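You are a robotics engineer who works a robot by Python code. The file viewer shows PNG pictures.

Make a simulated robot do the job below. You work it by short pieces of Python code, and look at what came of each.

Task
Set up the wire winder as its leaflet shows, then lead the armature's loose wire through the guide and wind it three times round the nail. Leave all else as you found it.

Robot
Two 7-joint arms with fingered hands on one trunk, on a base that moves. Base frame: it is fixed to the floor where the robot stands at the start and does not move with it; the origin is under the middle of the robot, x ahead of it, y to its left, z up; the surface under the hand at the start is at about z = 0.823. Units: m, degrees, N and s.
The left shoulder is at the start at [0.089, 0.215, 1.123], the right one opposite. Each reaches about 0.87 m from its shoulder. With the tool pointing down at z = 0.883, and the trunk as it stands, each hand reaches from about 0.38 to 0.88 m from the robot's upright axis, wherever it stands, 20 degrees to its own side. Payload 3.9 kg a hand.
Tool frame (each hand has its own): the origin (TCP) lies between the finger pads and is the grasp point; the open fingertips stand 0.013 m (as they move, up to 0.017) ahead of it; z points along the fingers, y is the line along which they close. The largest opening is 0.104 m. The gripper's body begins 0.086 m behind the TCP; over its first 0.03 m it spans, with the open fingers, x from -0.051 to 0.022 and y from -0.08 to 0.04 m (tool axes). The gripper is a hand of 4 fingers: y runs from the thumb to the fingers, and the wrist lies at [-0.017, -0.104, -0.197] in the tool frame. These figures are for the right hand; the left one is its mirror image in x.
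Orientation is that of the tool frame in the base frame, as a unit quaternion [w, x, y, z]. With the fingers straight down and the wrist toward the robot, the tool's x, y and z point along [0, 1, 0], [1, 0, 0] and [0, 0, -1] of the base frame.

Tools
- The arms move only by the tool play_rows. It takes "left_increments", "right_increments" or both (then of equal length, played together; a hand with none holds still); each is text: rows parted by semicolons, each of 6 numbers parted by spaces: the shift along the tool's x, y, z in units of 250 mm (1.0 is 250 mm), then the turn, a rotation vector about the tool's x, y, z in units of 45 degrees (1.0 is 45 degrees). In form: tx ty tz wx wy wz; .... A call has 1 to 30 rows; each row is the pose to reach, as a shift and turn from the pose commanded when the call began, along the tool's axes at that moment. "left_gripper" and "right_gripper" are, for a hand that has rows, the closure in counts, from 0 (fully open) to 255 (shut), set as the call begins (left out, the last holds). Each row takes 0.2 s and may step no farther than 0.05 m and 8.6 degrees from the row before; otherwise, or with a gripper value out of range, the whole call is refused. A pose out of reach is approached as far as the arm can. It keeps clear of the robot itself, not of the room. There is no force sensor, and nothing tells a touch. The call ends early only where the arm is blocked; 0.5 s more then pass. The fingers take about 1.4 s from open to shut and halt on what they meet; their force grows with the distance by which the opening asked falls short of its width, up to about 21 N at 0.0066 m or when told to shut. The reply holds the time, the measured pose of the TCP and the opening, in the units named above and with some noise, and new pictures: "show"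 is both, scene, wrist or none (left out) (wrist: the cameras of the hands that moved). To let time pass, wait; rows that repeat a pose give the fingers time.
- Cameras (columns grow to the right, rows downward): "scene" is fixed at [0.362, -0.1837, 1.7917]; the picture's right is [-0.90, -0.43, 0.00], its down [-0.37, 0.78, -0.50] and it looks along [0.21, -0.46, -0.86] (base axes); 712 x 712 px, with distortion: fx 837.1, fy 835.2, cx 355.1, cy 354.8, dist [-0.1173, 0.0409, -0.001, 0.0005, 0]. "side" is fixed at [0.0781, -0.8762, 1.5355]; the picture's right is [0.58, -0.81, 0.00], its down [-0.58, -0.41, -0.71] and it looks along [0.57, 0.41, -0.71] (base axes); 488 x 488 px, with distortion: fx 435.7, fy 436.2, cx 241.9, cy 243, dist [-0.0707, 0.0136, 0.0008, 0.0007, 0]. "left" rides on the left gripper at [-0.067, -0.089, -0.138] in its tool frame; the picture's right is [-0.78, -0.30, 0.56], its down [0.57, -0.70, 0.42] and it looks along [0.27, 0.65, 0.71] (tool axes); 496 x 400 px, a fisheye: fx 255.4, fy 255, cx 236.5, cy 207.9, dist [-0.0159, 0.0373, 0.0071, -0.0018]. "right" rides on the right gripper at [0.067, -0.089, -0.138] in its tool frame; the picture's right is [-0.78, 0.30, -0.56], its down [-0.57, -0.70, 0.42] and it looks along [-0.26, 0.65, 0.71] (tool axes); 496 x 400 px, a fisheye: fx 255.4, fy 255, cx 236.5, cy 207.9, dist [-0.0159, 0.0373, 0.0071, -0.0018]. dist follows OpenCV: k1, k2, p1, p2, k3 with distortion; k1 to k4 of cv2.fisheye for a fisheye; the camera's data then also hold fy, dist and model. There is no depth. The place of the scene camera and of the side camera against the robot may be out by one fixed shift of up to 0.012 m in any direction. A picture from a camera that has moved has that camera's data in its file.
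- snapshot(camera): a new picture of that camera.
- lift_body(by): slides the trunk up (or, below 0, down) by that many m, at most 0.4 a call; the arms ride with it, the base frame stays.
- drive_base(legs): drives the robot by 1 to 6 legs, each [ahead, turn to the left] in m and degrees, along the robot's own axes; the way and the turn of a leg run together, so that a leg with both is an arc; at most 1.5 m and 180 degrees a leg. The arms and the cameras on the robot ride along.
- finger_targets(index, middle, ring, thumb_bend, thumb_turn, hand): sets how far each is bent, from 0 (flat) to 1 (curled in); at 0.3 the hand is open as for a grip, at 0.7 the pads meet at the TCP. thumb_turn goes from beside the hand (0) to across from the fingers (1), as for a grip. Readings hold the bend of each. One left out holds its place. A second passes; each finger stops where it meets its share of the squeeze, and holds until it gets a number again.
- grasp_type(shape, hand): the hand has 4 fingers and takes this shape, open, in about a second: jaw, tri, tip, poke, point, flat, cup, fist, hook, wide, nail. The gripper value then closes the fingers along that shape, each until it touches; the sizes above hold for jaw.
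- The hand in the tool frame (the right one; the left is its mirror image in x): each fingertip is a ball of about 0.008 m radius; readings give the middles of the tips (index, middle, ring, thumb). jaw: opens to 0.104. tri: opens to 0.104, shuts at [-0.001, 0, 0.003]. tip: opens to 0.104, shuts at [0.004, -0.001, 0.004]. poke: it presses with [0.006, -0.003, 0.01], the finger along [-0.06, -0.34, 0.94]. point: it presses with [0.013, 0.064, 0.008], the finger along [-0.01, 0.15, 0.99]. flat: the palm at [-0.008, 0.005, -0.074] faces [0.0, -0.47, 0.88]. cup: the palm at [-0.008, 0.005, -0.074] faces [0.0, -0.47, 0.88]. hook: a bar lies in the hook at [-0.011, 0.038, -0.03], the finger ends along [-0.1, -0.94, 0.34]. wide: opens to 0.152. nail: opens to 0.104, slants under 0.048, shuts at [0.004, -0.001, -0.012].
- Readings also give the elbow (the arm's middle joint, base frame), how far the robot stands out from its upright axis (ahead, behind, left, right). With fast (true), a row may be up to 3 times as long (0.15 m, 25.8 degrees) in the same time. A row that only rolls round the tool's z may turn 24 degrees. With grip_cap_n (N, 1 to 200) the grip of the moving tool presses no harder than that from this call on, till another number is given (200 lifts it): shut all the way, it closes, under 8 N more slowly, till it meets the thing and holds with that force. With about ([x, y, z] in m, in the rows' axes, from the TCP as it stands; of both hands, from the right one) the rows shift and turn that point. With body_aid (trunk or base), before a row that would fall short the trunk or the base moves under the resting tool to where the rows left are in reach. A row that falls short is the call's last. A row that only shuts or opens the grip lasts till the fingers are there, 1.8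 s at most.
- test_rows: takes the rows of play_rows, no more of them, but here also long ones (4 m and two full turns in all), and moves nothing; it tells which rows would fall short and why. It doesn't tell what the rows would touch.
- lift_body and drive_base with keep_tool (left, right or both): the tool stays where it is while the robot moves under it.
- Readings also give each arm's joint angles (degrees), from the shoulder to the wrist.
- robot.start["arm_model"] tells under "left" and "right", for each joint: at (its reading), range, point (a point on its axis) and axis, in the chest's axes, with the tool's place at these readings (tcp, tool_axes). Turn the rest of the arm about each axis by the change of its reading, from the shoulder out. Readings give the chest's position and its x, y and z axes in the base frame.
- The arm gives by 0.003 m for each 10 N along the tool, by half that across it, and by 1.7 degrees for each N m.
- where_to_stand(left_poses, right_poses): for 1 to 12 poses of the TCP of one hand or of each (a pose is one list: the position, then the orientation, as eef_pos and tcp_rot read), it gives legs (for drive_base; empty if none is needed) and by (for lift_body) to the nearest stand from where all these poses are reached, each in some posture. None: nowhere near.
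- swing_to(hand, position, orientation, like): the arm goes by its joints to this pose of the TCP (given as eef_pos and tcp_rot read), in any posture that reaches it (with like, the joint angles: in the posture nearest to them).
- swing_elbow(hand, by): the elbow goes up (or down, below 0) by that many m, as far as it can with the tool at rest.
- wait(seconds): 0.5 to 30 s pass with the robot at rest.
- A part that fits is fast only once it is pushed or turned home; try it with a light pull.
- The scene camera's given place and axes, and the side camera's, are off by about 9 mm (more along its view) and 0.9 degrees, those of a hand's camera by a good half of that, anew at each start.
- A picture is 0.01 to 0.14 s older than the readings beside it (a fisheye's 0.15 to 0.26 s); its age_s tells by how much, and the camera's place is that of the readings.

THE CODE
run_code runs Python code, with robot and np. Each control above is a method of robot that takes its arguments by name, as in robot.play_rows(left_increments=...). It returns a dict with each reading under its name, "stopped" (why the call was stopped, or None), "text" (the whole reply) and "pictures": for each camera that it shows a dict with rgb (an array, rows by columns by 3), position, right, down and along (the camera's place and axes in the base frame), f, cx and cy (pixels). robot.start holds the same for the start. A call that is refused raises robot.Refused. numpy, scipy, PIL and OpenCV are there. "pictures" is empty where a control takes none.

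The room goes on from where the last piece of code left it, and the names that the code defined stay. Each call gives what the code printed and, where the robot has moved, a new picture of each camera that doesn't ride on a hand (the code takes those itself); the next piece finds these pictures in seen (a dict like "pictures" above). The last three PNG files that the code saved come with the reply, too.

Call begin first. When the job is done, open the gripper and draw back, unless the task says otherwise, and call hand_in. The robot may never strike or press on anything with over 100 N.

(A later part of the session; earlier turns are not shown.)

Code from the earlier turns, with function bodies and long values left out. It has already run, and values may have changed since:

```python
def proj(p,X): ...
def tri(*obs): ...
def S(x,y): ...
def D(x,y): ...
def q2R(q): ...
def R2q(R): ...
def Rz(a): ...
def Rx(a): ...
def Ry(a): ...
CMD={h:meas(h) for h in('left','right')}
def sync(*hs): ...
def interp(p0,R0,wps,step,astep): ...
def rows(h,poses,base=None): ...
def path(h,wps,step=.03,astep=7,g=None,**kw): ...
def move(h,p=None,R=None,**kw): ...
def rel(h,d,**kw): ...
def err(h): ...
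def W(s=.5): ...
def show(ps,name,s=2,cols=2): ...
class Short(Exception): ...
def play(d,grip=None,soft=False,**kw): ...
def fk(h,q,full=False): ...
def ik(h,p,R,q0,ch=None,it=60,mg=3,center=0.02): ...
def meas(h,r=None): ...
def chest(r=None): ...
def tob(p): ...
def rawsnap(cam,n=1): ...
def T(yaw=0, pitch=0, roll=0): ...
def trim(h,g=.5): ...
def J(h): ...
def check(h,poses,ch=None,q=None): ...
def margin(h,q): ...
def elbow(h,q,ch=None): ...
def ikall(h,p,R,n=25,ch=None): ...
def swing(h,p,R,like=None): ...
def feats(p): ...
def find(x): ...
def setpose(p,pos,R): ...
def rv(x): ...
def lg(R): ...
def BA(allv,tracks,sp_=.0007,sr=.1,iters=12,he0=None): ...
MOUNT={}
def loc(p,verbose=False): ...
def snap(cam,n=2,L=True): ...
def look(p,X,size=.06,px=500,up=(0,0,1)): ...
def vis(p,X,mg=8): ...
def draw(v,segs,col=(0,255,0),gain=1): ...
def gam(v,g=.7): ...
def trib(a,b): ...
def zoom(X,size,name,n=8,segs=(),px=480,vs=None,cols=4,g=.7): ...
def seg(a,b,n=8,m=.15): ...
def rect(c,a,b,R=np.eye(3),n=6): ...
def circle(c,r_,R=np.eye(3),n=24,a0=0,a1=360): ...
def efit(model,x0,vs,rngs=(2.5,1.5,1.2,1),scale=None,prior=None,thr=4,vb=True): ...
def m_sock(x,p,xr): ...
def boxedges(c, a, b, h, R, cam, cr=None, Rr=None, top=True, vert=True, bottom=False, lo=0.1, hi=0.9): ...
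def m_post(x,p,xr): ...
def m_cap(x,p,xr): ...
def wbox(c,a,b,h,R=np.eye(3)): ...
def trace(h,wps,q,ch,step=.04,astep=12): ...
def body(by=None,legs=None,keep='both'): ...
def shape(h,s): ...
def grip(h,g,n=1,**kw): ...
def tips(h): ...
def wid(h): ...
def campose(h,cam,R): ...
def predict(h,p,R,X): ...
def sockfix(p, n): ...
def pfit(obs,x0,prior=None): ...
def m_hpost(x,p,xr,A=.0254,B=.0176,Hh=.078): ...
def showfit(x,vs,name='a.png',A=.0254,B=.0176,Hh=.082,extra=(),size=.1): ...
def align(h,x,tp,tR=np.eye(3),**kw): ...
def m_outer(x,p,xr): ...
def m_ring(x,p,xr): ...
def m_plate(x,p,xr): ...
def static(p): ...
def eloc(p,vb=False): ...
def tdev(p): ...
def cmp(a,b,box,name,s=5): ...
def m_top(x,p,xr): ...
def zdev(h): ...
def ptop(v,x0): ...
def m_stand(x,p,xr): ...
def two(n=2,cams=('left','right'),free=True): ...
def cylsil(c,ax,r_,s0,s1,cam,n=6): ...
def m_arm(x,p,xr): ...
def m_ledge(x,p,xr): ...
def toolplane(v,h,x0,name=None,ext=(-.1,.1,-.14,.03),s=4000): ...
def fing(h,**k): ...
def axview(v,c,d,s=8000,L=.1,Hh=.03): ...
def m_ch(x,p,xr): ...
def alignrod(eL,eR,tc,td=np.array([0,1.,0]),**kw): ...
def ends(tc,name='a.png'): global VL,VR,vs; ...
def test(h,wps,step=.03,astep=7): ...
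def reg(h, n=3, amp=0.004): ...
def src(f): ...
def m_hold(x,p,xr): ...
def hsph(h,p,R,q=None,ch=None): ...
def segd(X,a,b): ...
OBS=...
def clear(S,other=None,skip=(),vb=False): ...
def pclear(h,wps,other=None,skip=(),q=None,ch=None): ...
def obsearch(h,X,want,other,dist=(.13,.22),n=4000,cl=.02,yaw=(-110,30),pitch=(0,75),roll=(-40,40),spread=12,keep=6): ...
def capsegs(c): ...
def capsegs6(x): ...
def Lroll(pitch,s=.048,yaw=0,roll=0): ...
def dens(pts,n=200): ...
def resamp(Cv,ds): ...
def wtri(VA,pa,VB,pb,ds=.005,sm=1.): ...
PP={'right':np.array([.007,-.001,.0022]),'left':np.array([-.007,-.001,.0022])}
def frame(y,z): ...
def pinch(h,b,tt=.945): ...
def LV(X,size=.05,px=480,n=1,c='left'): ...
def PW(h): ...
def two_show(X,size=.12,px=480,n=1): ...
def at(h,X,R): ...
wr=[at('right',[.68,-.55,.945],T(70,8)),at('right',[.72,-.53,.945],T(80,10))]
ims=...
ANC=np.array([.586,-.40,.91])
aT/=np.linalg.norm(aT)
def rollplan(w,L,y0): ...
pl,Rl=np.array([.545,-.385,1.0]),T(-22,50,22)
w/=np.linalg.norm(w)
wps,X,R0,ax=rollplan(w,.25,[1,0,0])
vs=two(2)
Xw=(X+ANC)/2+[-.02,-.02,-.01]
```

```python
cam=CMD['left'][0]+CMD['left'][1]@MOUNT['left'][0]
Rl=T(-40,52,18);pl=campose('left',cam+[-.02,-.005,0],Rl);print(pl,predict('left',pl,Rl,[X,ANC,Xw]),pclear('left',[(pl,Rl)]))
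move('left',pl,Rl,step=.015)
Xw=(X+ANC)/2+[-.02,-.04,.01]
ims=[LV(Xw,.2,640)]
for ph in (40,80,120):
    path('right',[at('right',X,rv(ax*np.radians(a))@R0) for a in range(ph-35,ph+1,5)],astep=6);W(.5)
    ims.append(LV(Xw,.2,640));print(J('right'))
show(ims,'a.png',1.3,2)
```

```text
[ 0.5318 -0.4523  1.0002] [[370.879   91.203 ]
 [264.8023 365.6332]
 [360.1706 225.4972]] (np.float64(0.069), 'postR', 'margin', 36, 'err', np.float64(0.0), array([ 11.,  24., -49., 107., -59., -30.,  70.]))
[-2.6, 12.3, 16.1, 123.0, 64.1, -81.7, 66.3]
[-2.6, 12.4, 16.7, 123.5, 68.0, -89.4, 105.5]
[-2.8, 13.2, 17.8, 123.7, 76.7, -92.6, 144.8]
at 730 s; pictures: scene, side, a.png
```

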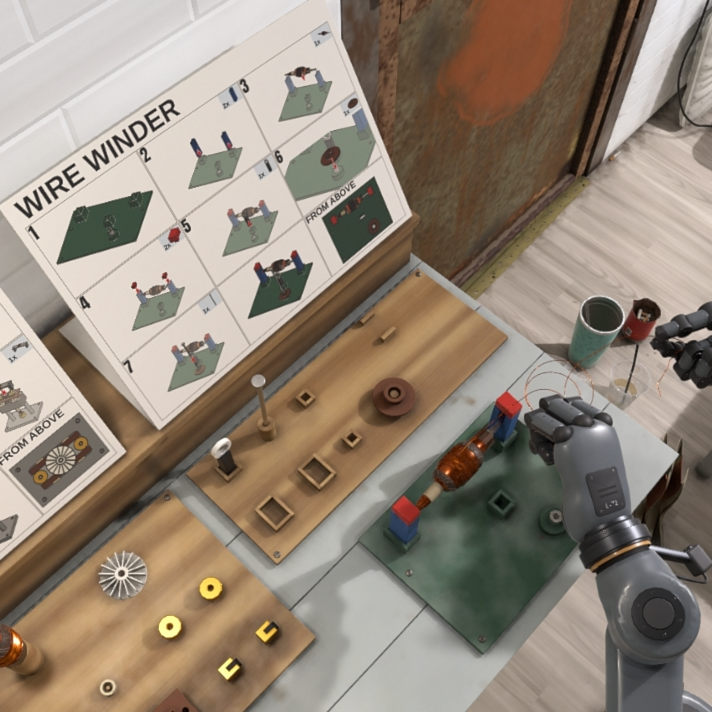

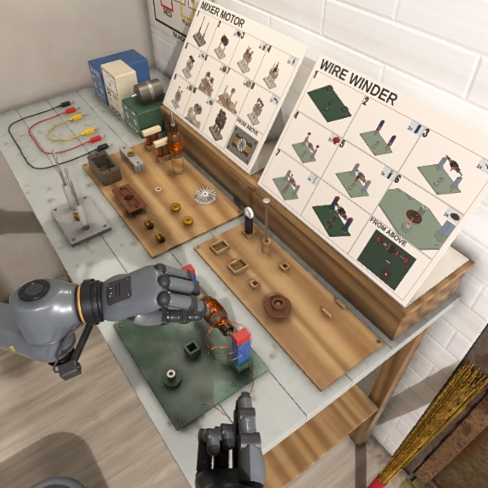

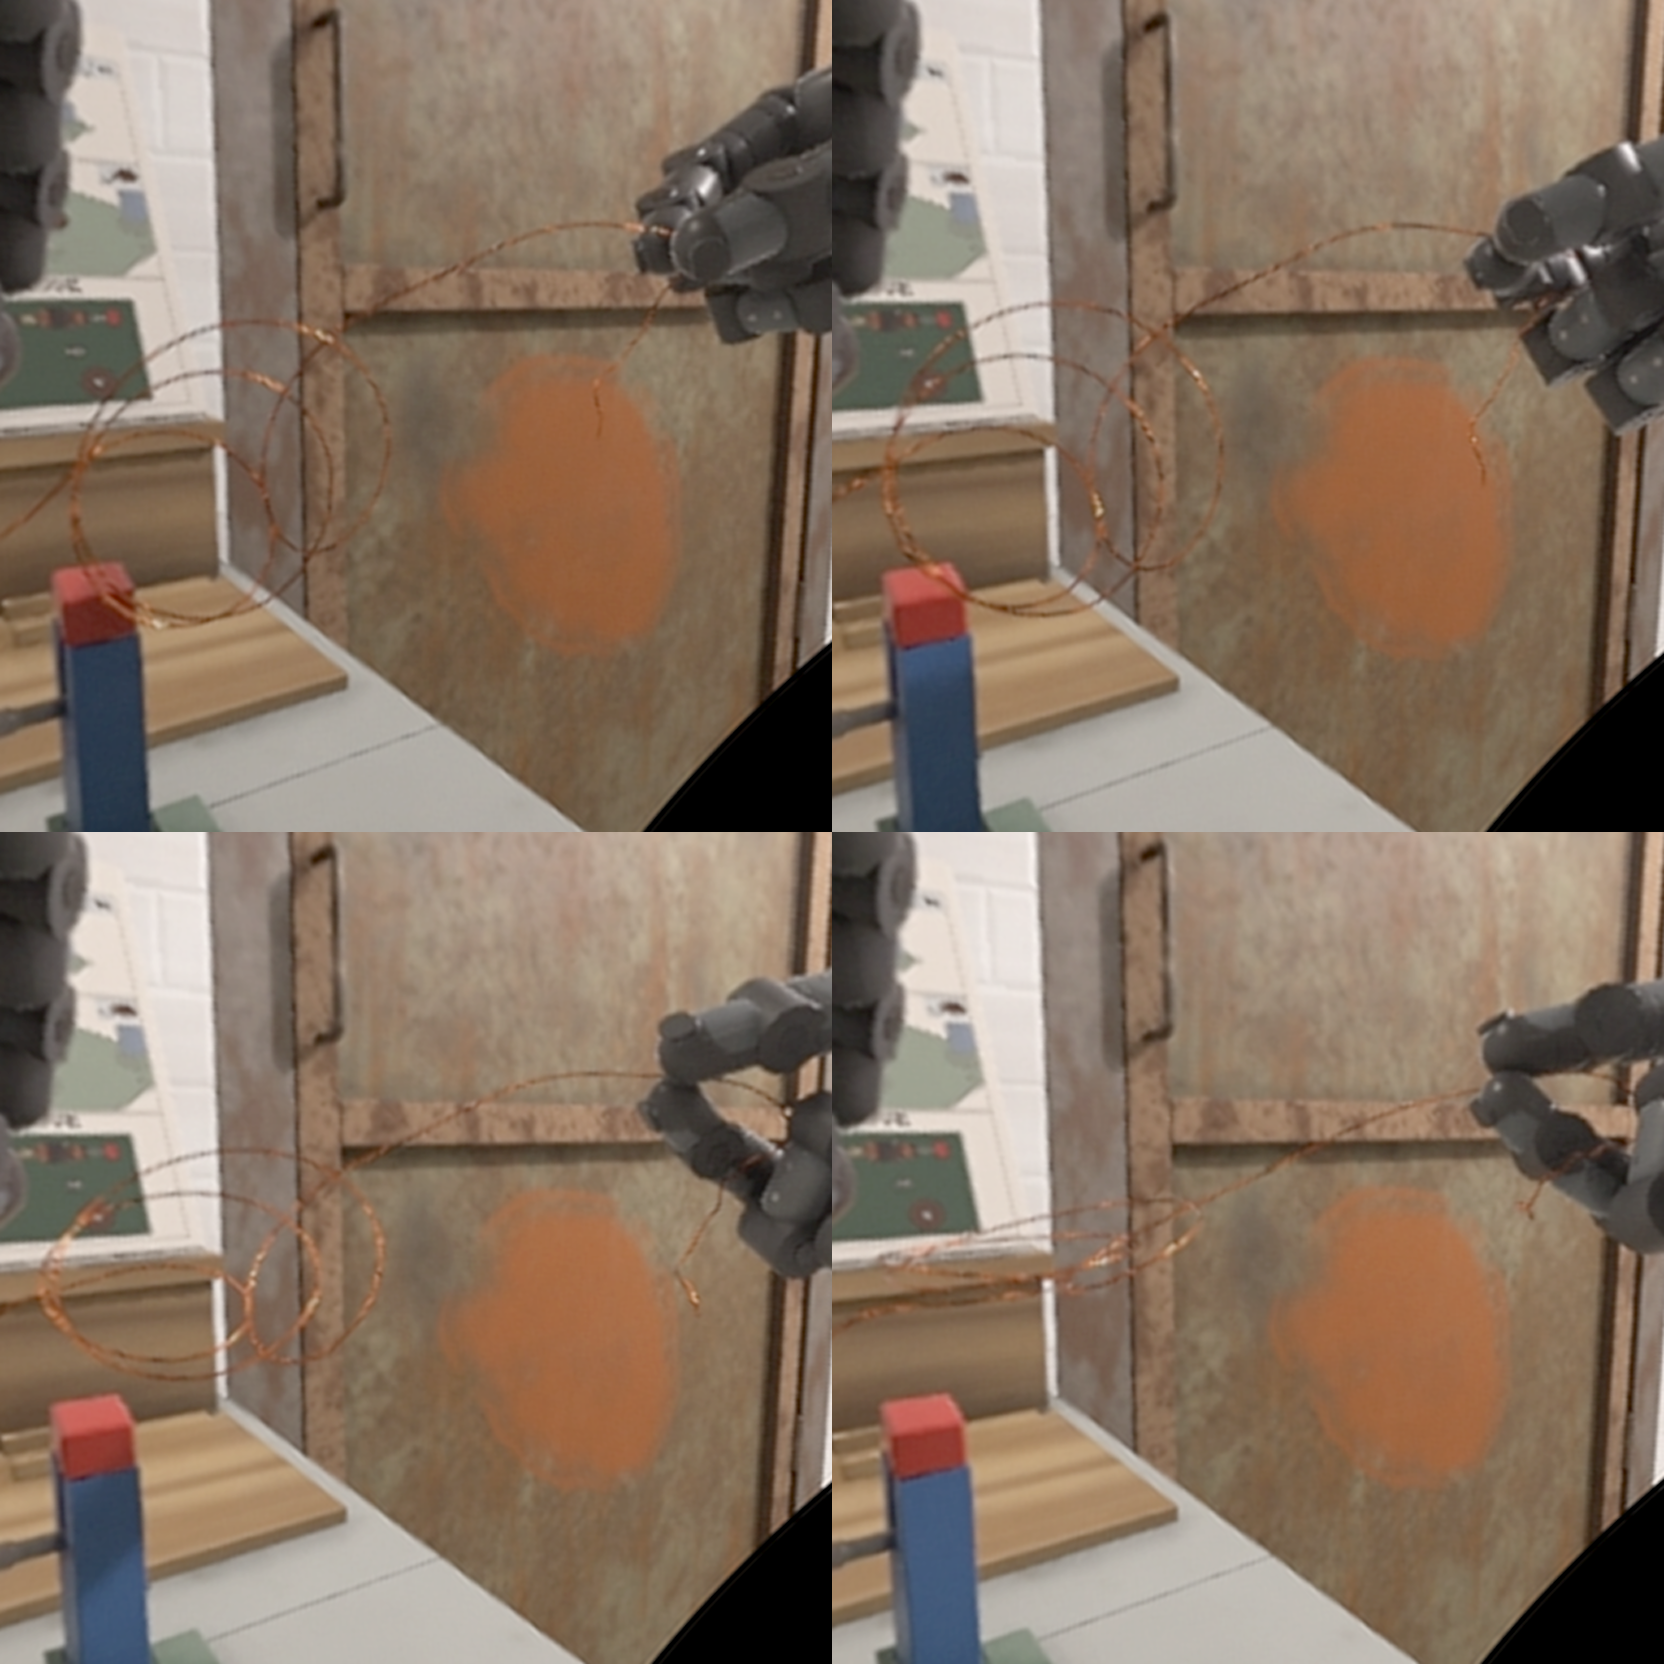

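```python
path('right',[at('right',X,rv(ax*np.radians(a))@R0) for a in range(115,-1,-5)],astep=6);W(1)
Xw=np.array([.538,-.52,.965])
Rl=T(-12,55,20);pl=campose('left',[.42,-.53,.985],Rl);print(pl,predict('left',pl,Rl,Xw),pclear('left',[(pl+[-.03,.02,.02],Rl),(pl,Rl)]))
path('left',[(pl+[-.03,.02,.02],Rl),(pl,Rl)],step=.015);W(.5)
va=two(3,('left',))[0]
Rl=T(-25,25,22);pl=campose('left',[.45,-.51,1.075],Rl);print(pl,predict('left',pl,Rl,Xw),pclear('left',[(pl,Rl)]))
path('left',[(pl,Rl)],step=.015);W(.5)
vb=two(3,('left',))[0]
VV=[gam(look(v,Xw,.13,990),.7) for v in (va,vb)]
show(VV,'a.png',1,2)
```

```text
[ 0.5746 -0.4567  0.9981] [345.375  231.4509] (np.float64(0.052), 'postR', 'margin', 31, 'err', np.float64(0.0), array([ 22.,   8., -56.,  87., -70., -65.,  78.]))
[ 0.6066 -0.4645  1.0217] [405.6385 252.8615] (np.float64(0.055), 'postR', 'margin', 32, 'err', np.float64(0.0), array([ 38.,  10., -51.,  96., -19., -73.,  39.]))
at 741 s; pictures: scene, side, a.png
```

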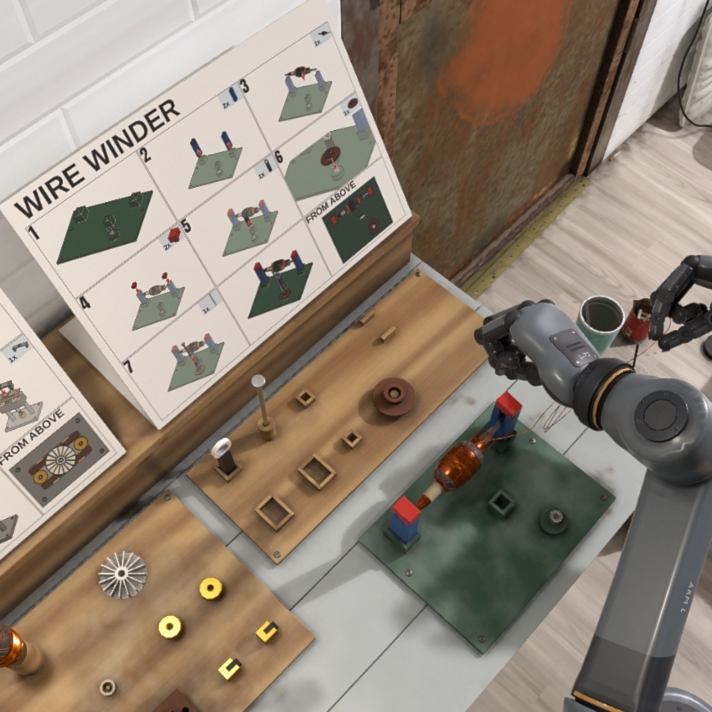

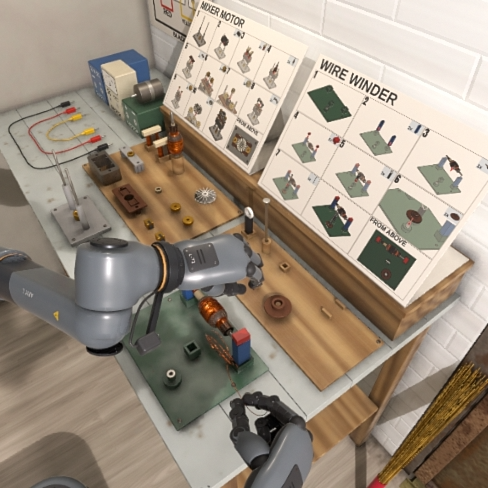

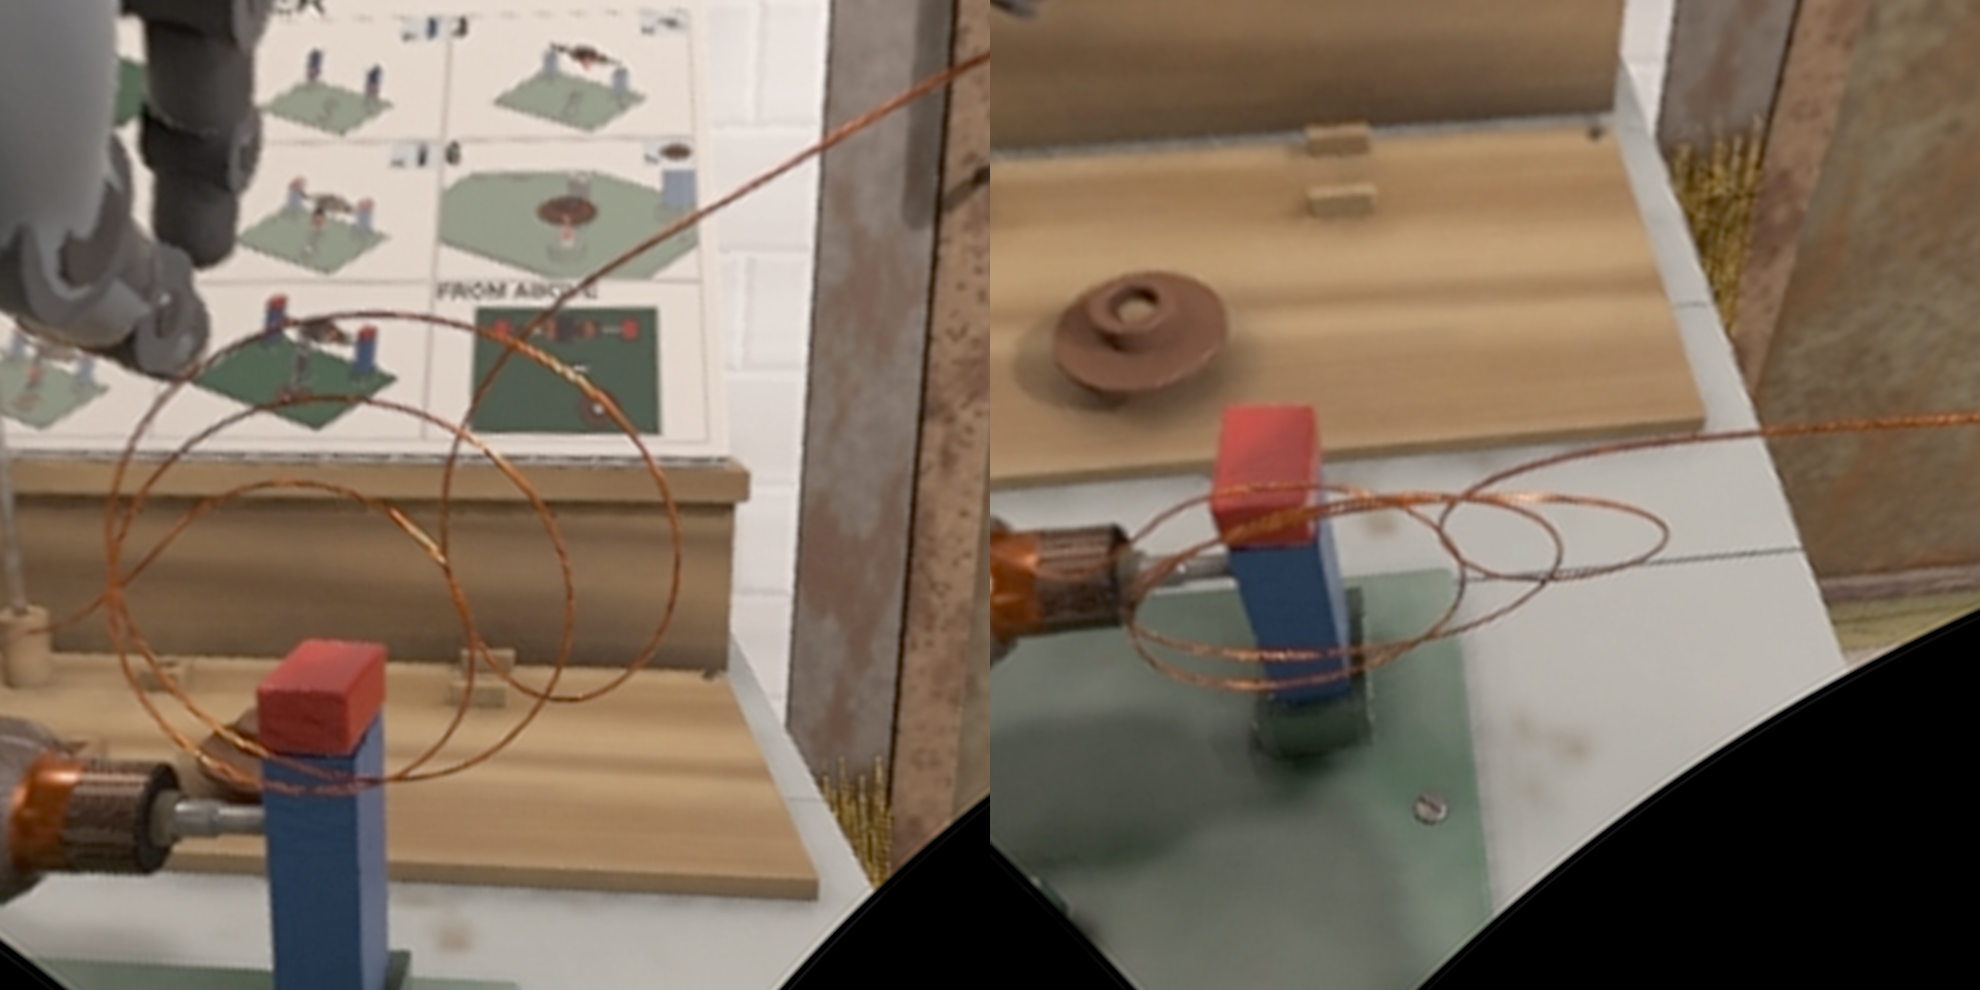

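```python
print(PP, X, ax, w)
print(J('right'), J('left'))
```

```text
{'right': array([ 0.007 , -0.001 ,  0.0022]), 'left': array([-0.007 , -0.001 ,  0.0022])} [ 0.4987 -0.612   1.0098] [ 0.529   0.7865 -0.3186] [ 0.3491  0.8479 -0.399 ]
[-5.9, 23.1, 11.9, 123.4, 71.5, -64.9, 30.5] [40.0, 12.6, -52.7, 96.2, -17.0, -73.3, 42.2]
at 741 s; pictures: none, as the robot has not moved
```

```python
vl,vr,vs,vd=two(2,('left','right','scene','side'))
Cc=np.array([.535,-.535,.97])
show([gam(look(v,Cc,.26,800),.7) for v in (vl,vr,vs,vd)],'a.png',1,2)
show([vl,vr],'b.png',2,2)
print(OBS.keys())
```

```text
dict_keys(['postL', 'postR', 'arm', 'nail', 'guide', 'rod1', 'rod2', 'marm', 'coil'])
at 741 s; pictures: a.png, b.png
```

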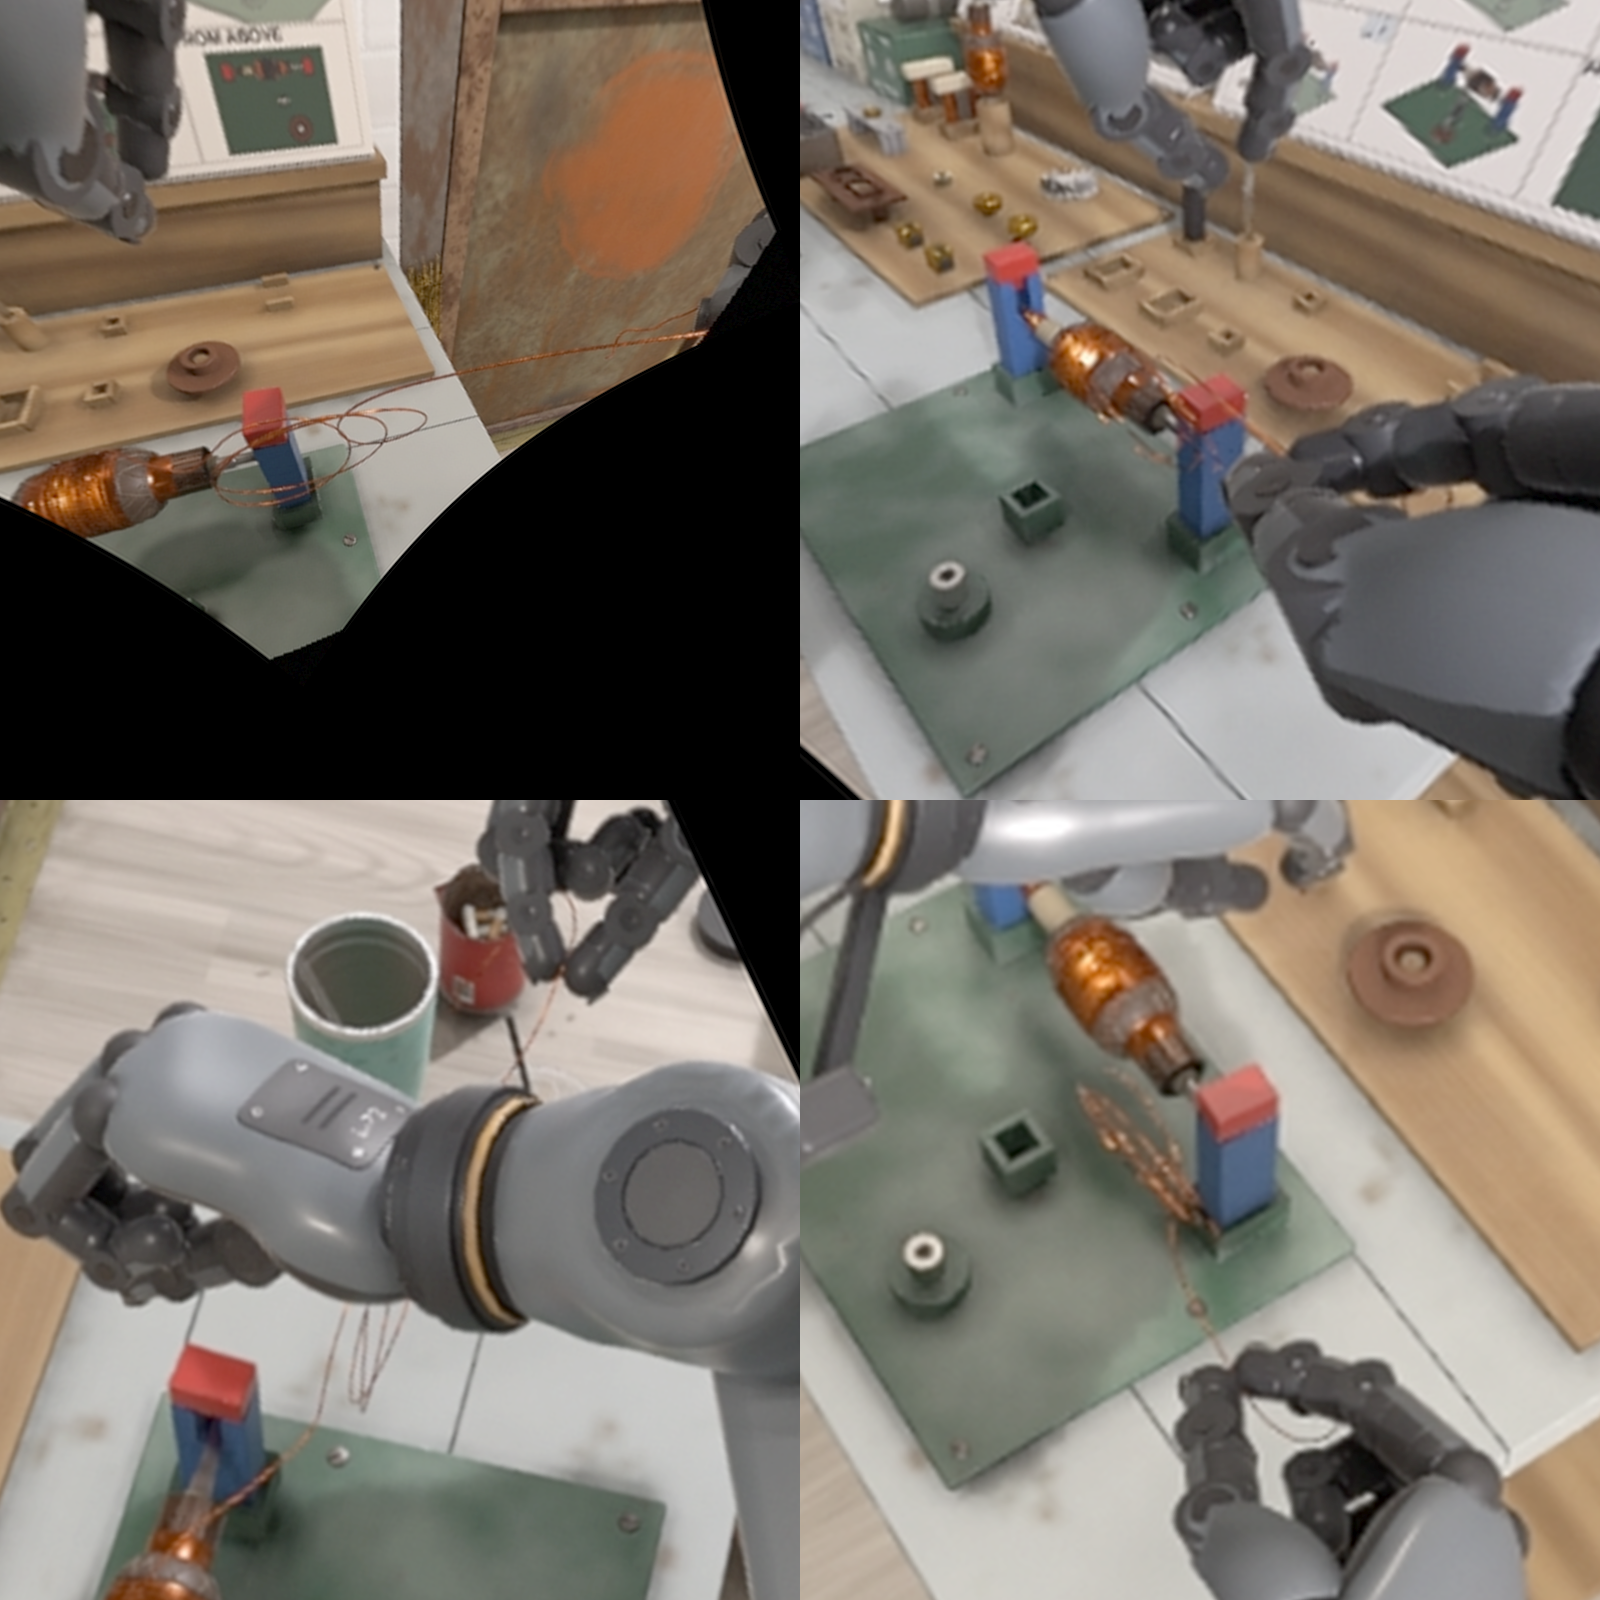

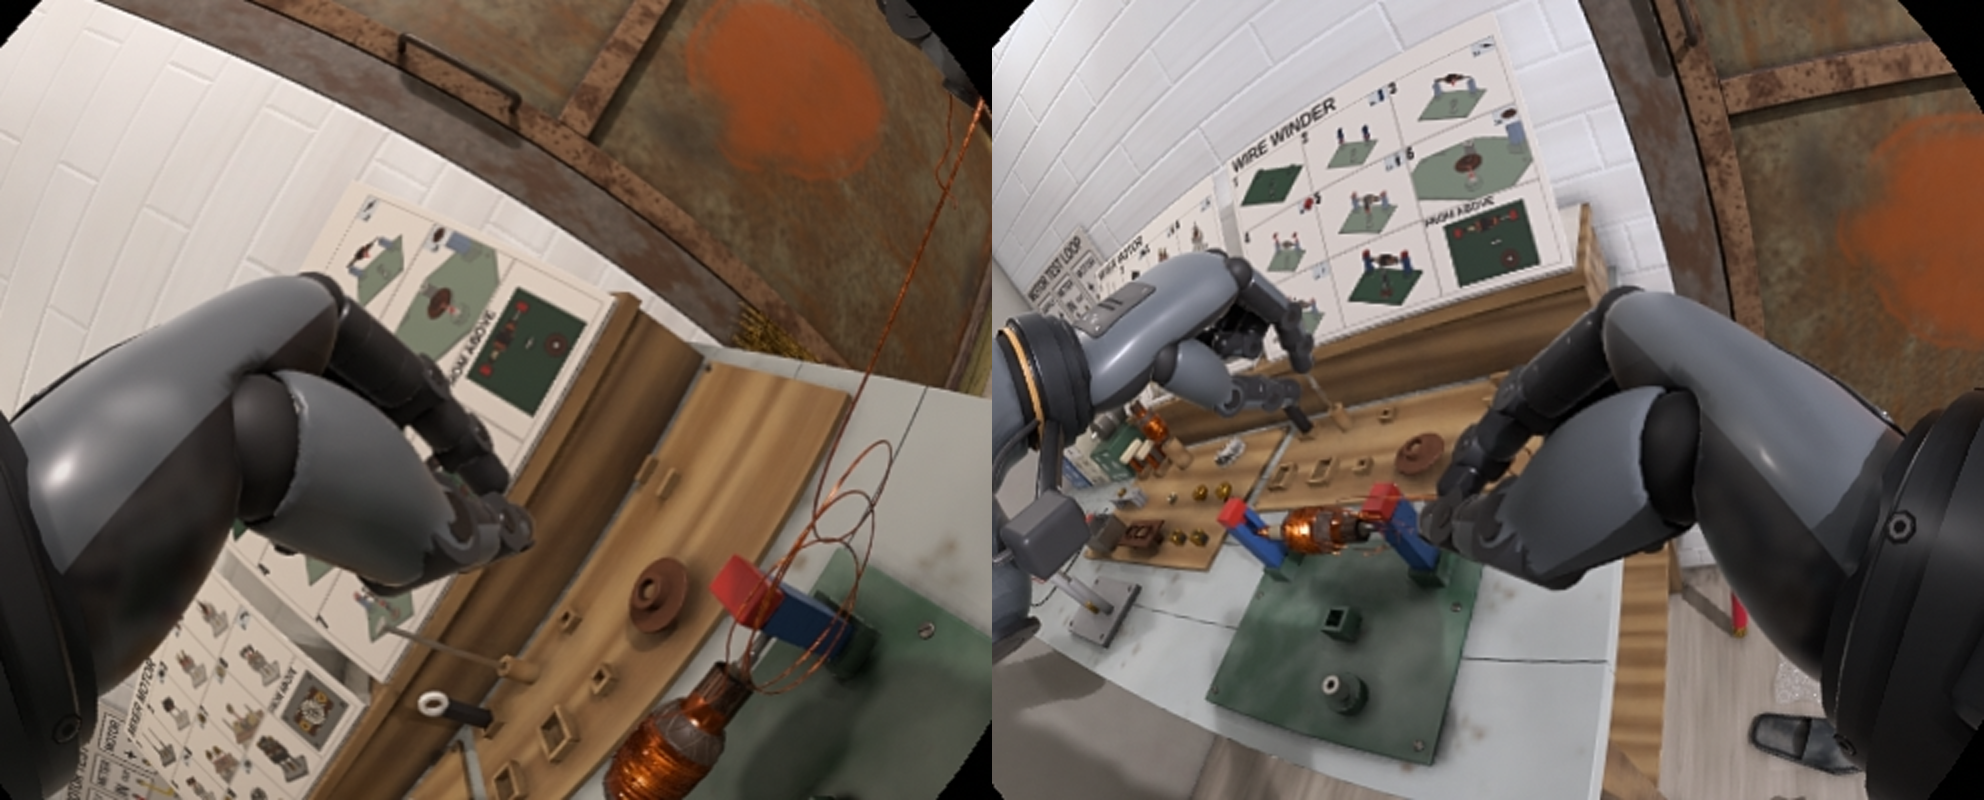

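```python
print(OBS['coil'])
Xl=np.array([.525,-.545,.975])
oth=hsph('right',*CMD['right'],J('right'),chest())
print('above');A1=obsearch('left',Xl,(0,.25,1),oth,dist=(.09,.16),n=5000,yaw=(-110,10),pitch=(-20,60),roll=(-50,50),keep=4)
print('front');A2=obsearch('left',Xl,(-.8,.35,.45),oth,dist=(.09,.16),n=5000,yaw=(-70,30),pitch=(10,85),roll=(-50,60),keep=4)
show([gam(look(v,Xl,.12,800),.7) for v in (vl,)+tuple(VV[-2:])],'a.png',.8,3)
```

```text
([0.555, -0.465, 0.865], [0.555, -0.5, 0.865], 0.035)
above
0 [-69.  -5.  22.] [ 0.647 -0.56   0.957] [427. 187.] 0.091 [-0.08  0.24  0.97] 0.057 other [ 69.   7. -62.  63.  46. -56.  -9.] 30
1 [-70. -15.  16.] [ 0.628 -0.552  0.935] [384. 197.] 0.091 [-0.09  0.15  0.99] 0.046 postR [ 73.   1. -62.  53.  54. -64. -14.] 24
2 [-76. -19.  12.] [ 0.615 -0.545  0.925] [349. 174.] 0.093 [-0.06  0.23  0.97] 0.031 postR [ 75.  -1. -62.  46.  61. -68. -22.] 22
3 [-78. -15.  22.] [ 0.647 -0.56   0.944] [413. 142.] 0.091 [0.06 0.23 0.97] 0.051 other [ 76.   0. -64.  48.  58. -60. -25.] 23
front
0 [-44.  40.  38.] [ 0.619 -0.497  1.02 ] [399. 200.] 0.091 [-0.84  0.33  0.43] 0.064 other [ 39.  17. -61.  90. -40. -54.  55.] 40
1 [-31.  37.  27.] [ 0.616 -0.478  0.999] [397. 178.] 0.094 [-0.81  0.36  0.47] 0.053 postR [ 37.  16. -58.  91. -33. -59.  55.] 39
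2 [-20.  38.  11.] [ 0.61  -0.484  0.978] [369. 201.] 0.094 [-0.84  0.31  0.44] 0.031 postR [ 33.  14. -56.  90. -35. -56.  65.] 37
3 [-46.  46.  33.] [ 0.622 -0.503  1.026] [417. 220.] 0.094 [-0.79  0.43  0.44] 0.072 other [ 36.  18. -57.  89. -46. -44.  63.] 41
at 741 s; pictures: a.png
```

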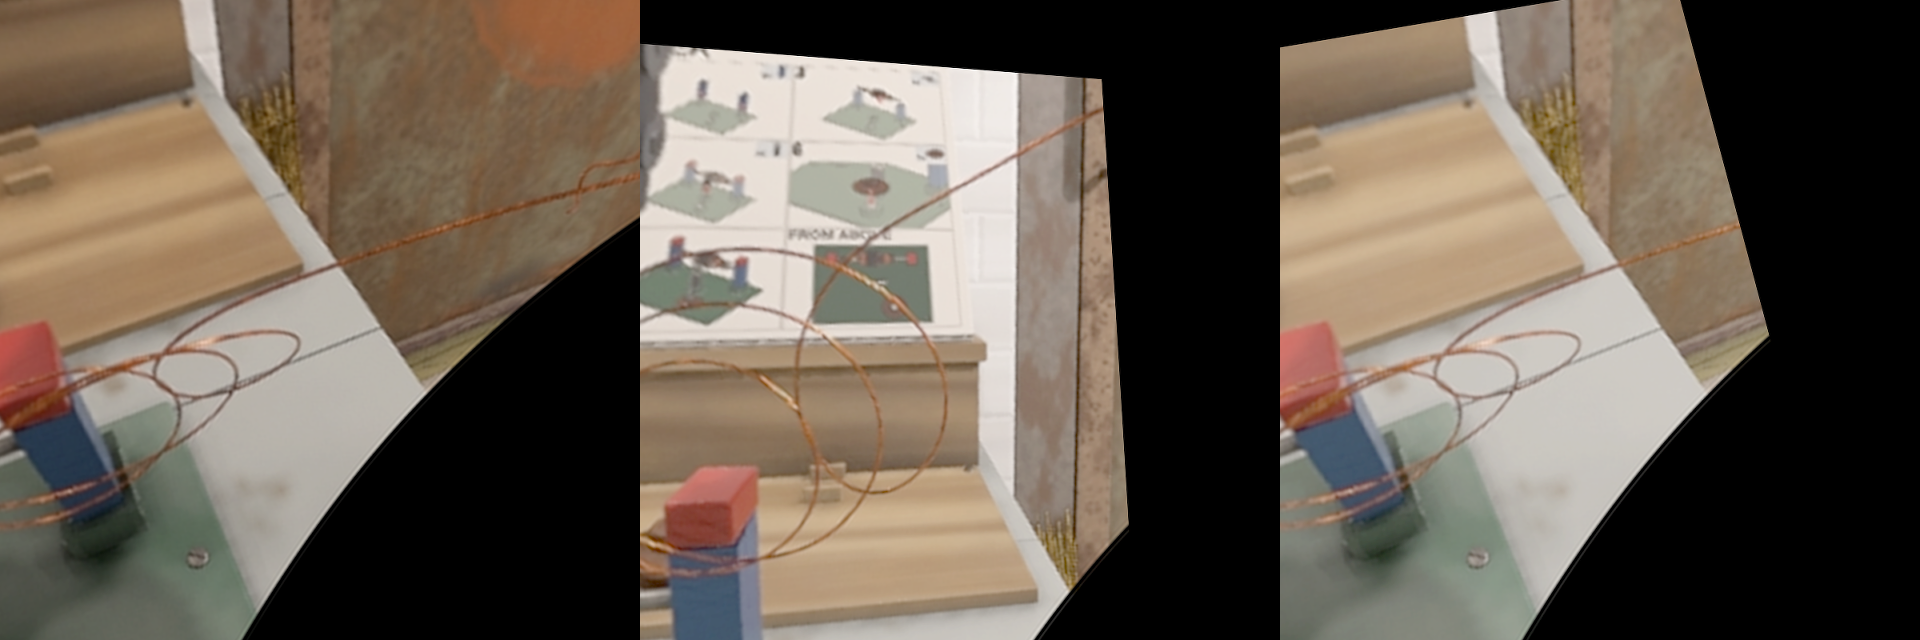

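```python
OBS['coil']=([.545,-.48,.945],[.525,-.545,.965],.035)
print(pclear('left',[A2[0]],oth))
path('left',[A2[0]]);v1=two(3,('left',))[0]
pA=(A1[0][0]+[0,0,.015],A1[0][1])
print(pclear('left',[(np.array([.65,-.53,1.02]),T(-58,18,30)),pA],oth))
path('left',[(np.array([.65,-.53,1.02]),T(-58,18,30)),pA]);v2=two(3,('left',))[0]
Xc=np.array([.535,-.52,.965])
V1=gam(look(v1,Xc,.15,1000),.7);V2=gam(look(v2,Xc,.15,1000,up=(1,0,0)),.7)
show([V1,V2],'a.png',1,2)
```

```text
(np.float64(0.022), 'coil', 'margin', 38, 'err', np.float64(0.0), array([ 40.,  17., -62.,  90., -39., -55.,  56.]))
(np.float64(0.029), 'coil', 'margin', 34, 'err', np.float64(0.0), array([ 75.,  11., -71.,  65.,  54., -53.,  -3.]))
at 744 s; pictures: scene, side, a.png
```

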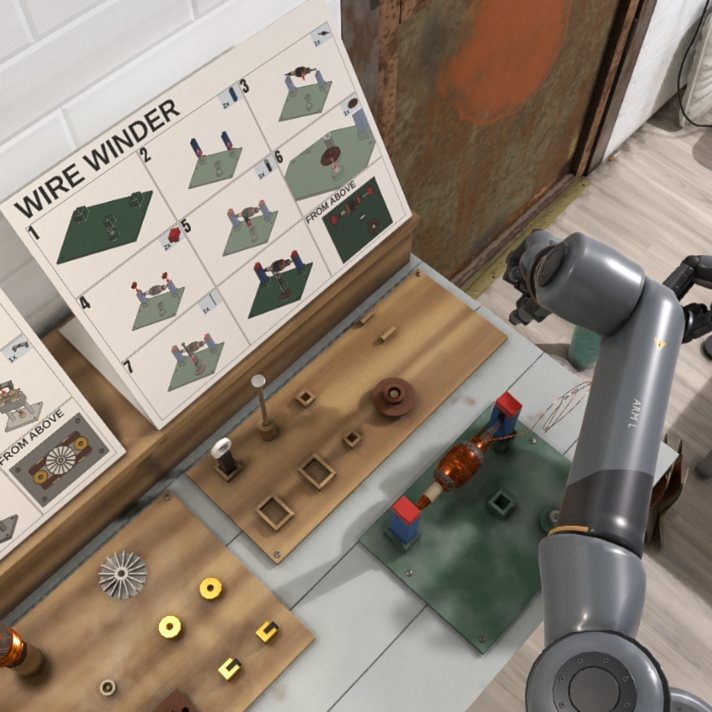

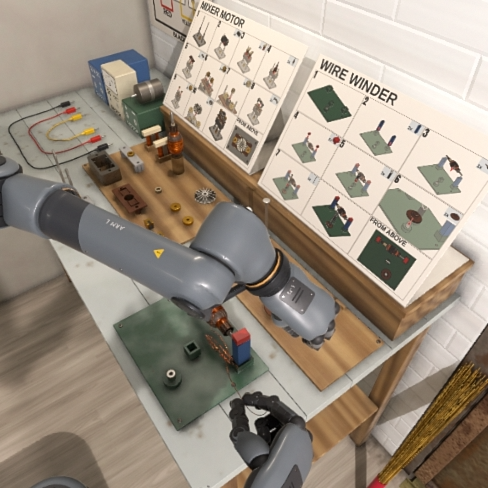

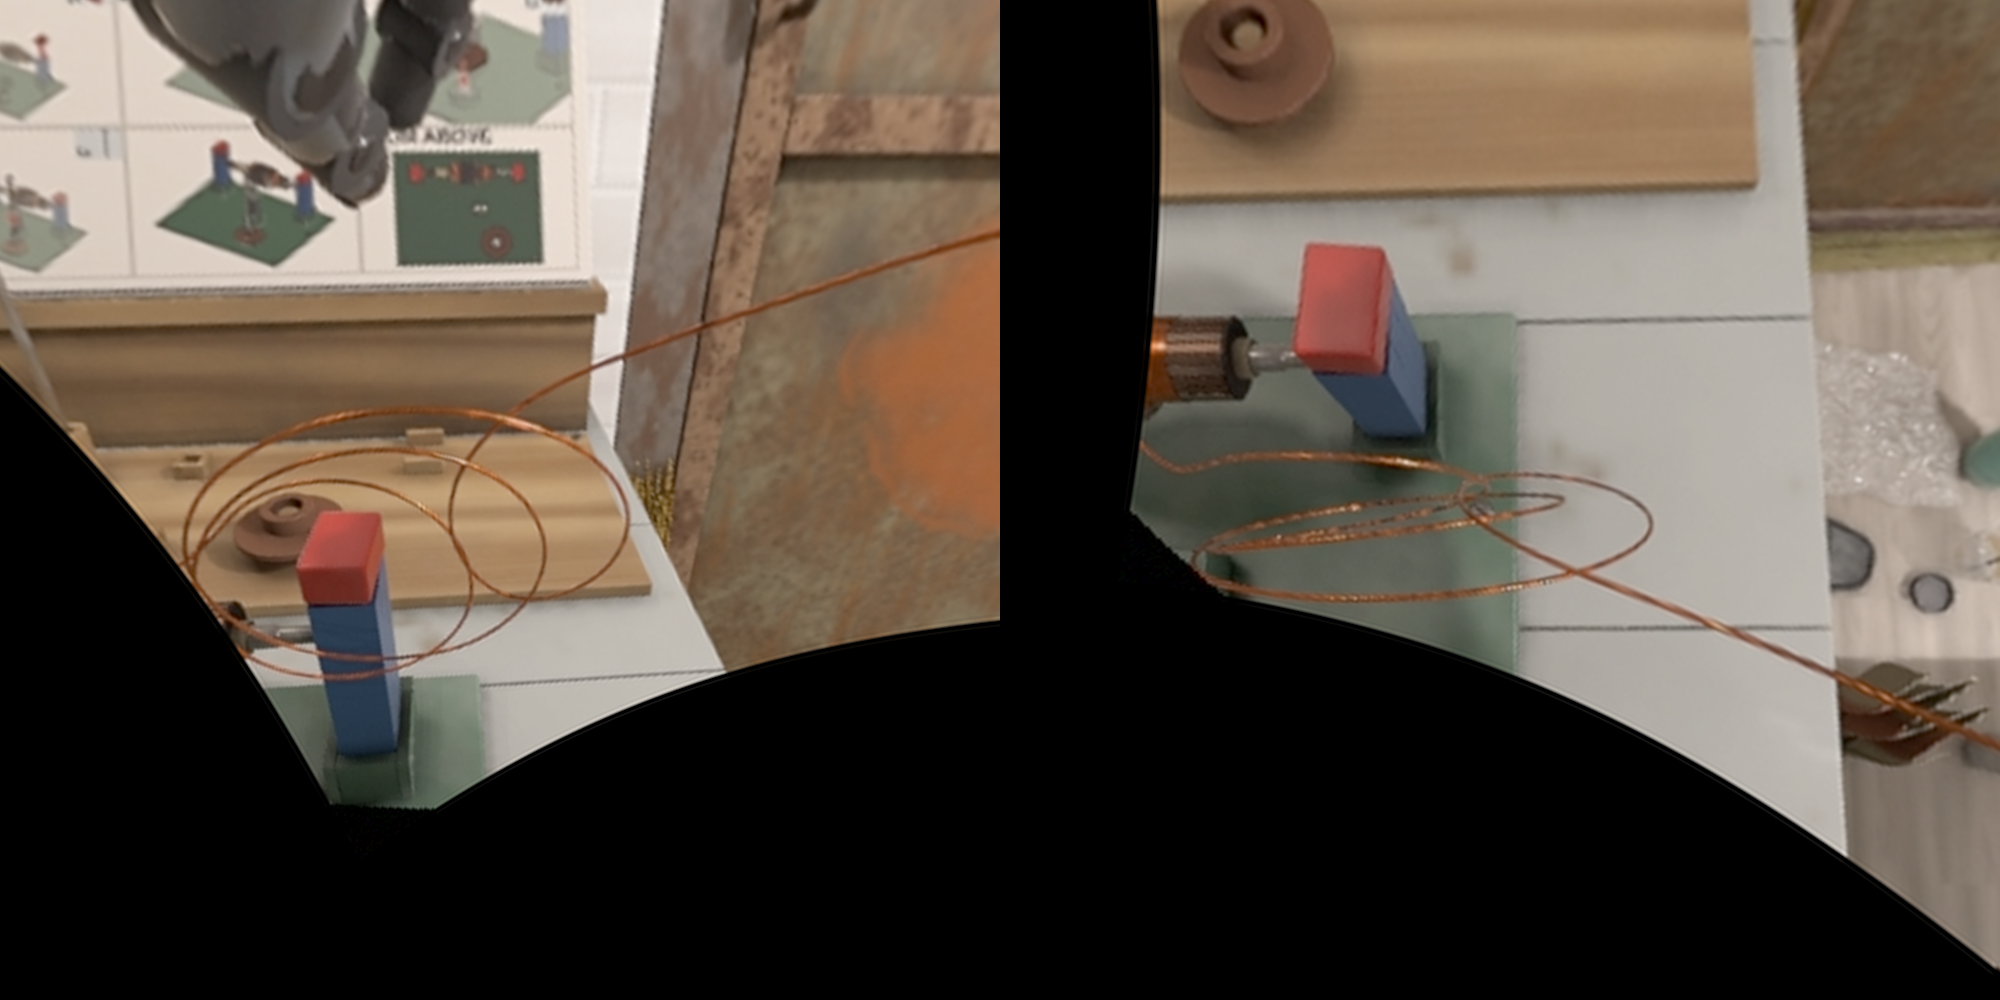

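```python
pa=[(1000,234),(900,260),(800,296),(700,328),(620,358),(560,384),(515,411),(485,438),(462,470),(452,505),(453,535),(466,567),(495,591),(530,599),(570,592),(605,570),(625,538),(629,508),(616,475),(590,452),(550,432),(500,416),(450,409),(400,409),(350,413),(300,424),(260,441),(225,466),(200,498),(187,530),(187,565),(200,598),(230,625),(270,646),(320,657),(370,659),(420,655),(470,641),(510,617),(535,588),(546,550),(538,515),(515,487),(480,465),(440,452),(400,450),(350,452),(300,464),(260,482),(225,507),(202,540),(195,575)]
pb=[(1000,748),(900,704),(800,660),(700,620),(640,595),(580,570),(530,545),(490,524),(467,505),(465,491),(480,481),(520,474),(570,477),(610,487),(640,503),(652,523),(640,545),(610,562),(570,575),(500,588),(430,597),(360,600),(300,597),(250,590),(215,580),(198,565),(200,550),(225,537),(280,520),(350,506),(420,498),(500,494),(545,495),(563,501),(550,508),(500,517),(440,527),(370,537),(300,546),(240,551),(215,549)]
P0=PW('right');print(proj(V1,P0[None]),proj(V2,P0[None]))
pa=[tuple(proj(V1,P0[None])[0])]+pa;pb=[tuple(proj(V2,P0[None])[0])]+pb
Cv=wtri(V1,np.array(pa,float),V2,np.array(pb,float),ds=.008)
for i,p in enumerate(Cv):print(i*8,np.round(p,4))
def writhe(C):
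    t=np.diff(C,axis=0);m=(C[1:]+C[:-1])/2;d=m[:,None]-m[None];n=np.linalg.norm(d,axis=2)+np.eye(len(m))
    return (np.einsum('ijk,ijk->ij',np.cross(t[:,None],t[None]),d)/n**3).sum()/4/np.pi
Cd=resamp(dens(Cv,600),.002)
for L in (.12,.16,.2,.24,.3,.36,.42):print(L,round(writhe(Cd[:int(L/.002)]),2))
```

```text
[1781.4307  180.7425] [1619.2923  857.6173]
Traceback (most recent call last):
  File "code164", line 4, in <module>
    pa=[tuple(proj(V1,P0[None])[0])]+pa;pb=[tuple(proj(V2,P0[None])[0])]+pb
        ~~~~~^^^^^^^^^^^^^^^^^^^^^^
TypeError: 'numpy.float64' object is not iterable
at 744 s; pictures: none, as the robot has not moved
```

```python
pa=[tuple(proj(V1,P0))]+pa;pb=[tuple(proj(V2,P0))]+pb
Cv=wtri(V1,np.array(pa,float),V2,np.array(pb,float),ds=.008)
for i,p in enumerate(Cv):print(i*8,np.round(p,4))
def writhe(C):
    t=np.diff(C,axis=0);m=(C[1:]+C[:-1])/2;d=m[:,None]-m[None];n=np.linalg.norm(d,axis=2)+np.eye(len(m))
    return (np.einsum('ijk,ijk->ij',np.cross(t[:,None],t[None]),d)/n**3).sum()/4/np.pi
Cd=resamp(dens(Cv,600),.002)
for L in (.12,.16,.2,.24,.3,.36,.42):print(L,round(writhe(Cd[:int(L/.002)]),2))
```

```text
rms mm 0.34 end gap 0.0
0 [ 0.4987 -0.612   1.0097]
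8 [ 0.4976 -0.6041  1.009 ]
16 [ 0.4977 -0.5961  1.0085]
24 [ 0.4989 -0.5882  1.0082]
32 [ 0.5008 -0.5805  1.008 ]
40 [ 0.5035 -0.573   1.0076]
48 [ 0.5066 -0.5657  1.0065]
56 [ 0.5098 -0.5587  1.0045]
64 [ 0.513  -0.5519  1.0016]
72 [ 0.516  -0.5453  0.9982]
80 [ 0.519  -0.5388  0.9947]
88 [ 0.5221 -0.5324  0.991 ]
96 [ 0.5253 -0.5264  0.9868]
104 [ 0.5285 -0.5211  0.9817]
112 [ 0.5315 -0.5168  0.9757]
120 [ 0.5342 -0.514   0.9687]
128 [ 0.5365 -0.5127  0.9612]
136 [ 0.5388 -0.5133  0.9536]
144 [ 0.541  -0.5158  0.9463]
152 [ 0.5428 -0.521   0.9407]
160 [ 0.5432 -0.5286  0.939 ]
168 [ 0.5417 -0.5356  0.9422]
176 [ 0.5391 -0.5398  0.9484]
184 [ 0.5356 -0.5412  0.9554]
192 [ 0.5317 -0.5405  0.9623]
200 [ 0.5278 -0.538   0.9688]
208 [ 0.5246 -0.5338  0.9749]
216 [ 0.5224 -0.5282  0.98  ]
224 [ 0.521  -0.5213  0.9839]
232 [ 0.5202 -0.5138  0.9862]
240 [ 0.5198 -0.5058  0.9868]
248 [ 0.52   -0.4979  0.9856]
256 [ 0.5206 -0.4906  0.9823]
264 [ 0.5216 -0.4845  0.9774]
272 [ 0.5234 -0.4798  0.9711]
280 [ 0.526  -0.4768  0.9642]
288 [ 0.529  -0.4753  0.957 ]
296 [ 0.5319 -0.4756  0.9495]
304 [ 0.5345 -0.4778  0.9423]
312 [ 0.5368 -0.4821  0.936 ]
320 [ 0.5387 -0.4881  0.9312]
328 [ 0.5401 -0.4954  0.9284]
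336 [ 0.5409 -0.5033  0.9276]
344 [ 0.5411 -0.5112  0.929 ]
352 [ 0.5408 -0.5182  0.9327]
360 [ 0.54   -0.5237  0.9384]
368 [ 0.5385 -0.527   0.9455]
376 [ 0.5365 -0.528   0.9531]
384 [ 0.5343 -0.5265  0.9607]
392 [ 0.5324 -0.5229  0.9675]
400 [ 0.5307 -0.5173  0.9729]
408 [ 0.5293 -0.5103  0.9765]
416 [ 0.528  -0.5026  0.9778]
424 [ 0.5272 -0.4947  0.9769]
432 [ 0.5268 -0.4874  0.9737]
440 [ 0.5271 -0.4814  0.9685]
0.12 0.01
0.16 0.0
0.2 0.06
0.24 0.91
0.3 0.96
0.36 0.72
0.42 0.76
at 744 s; pictures: none, as the robot has not moved
```

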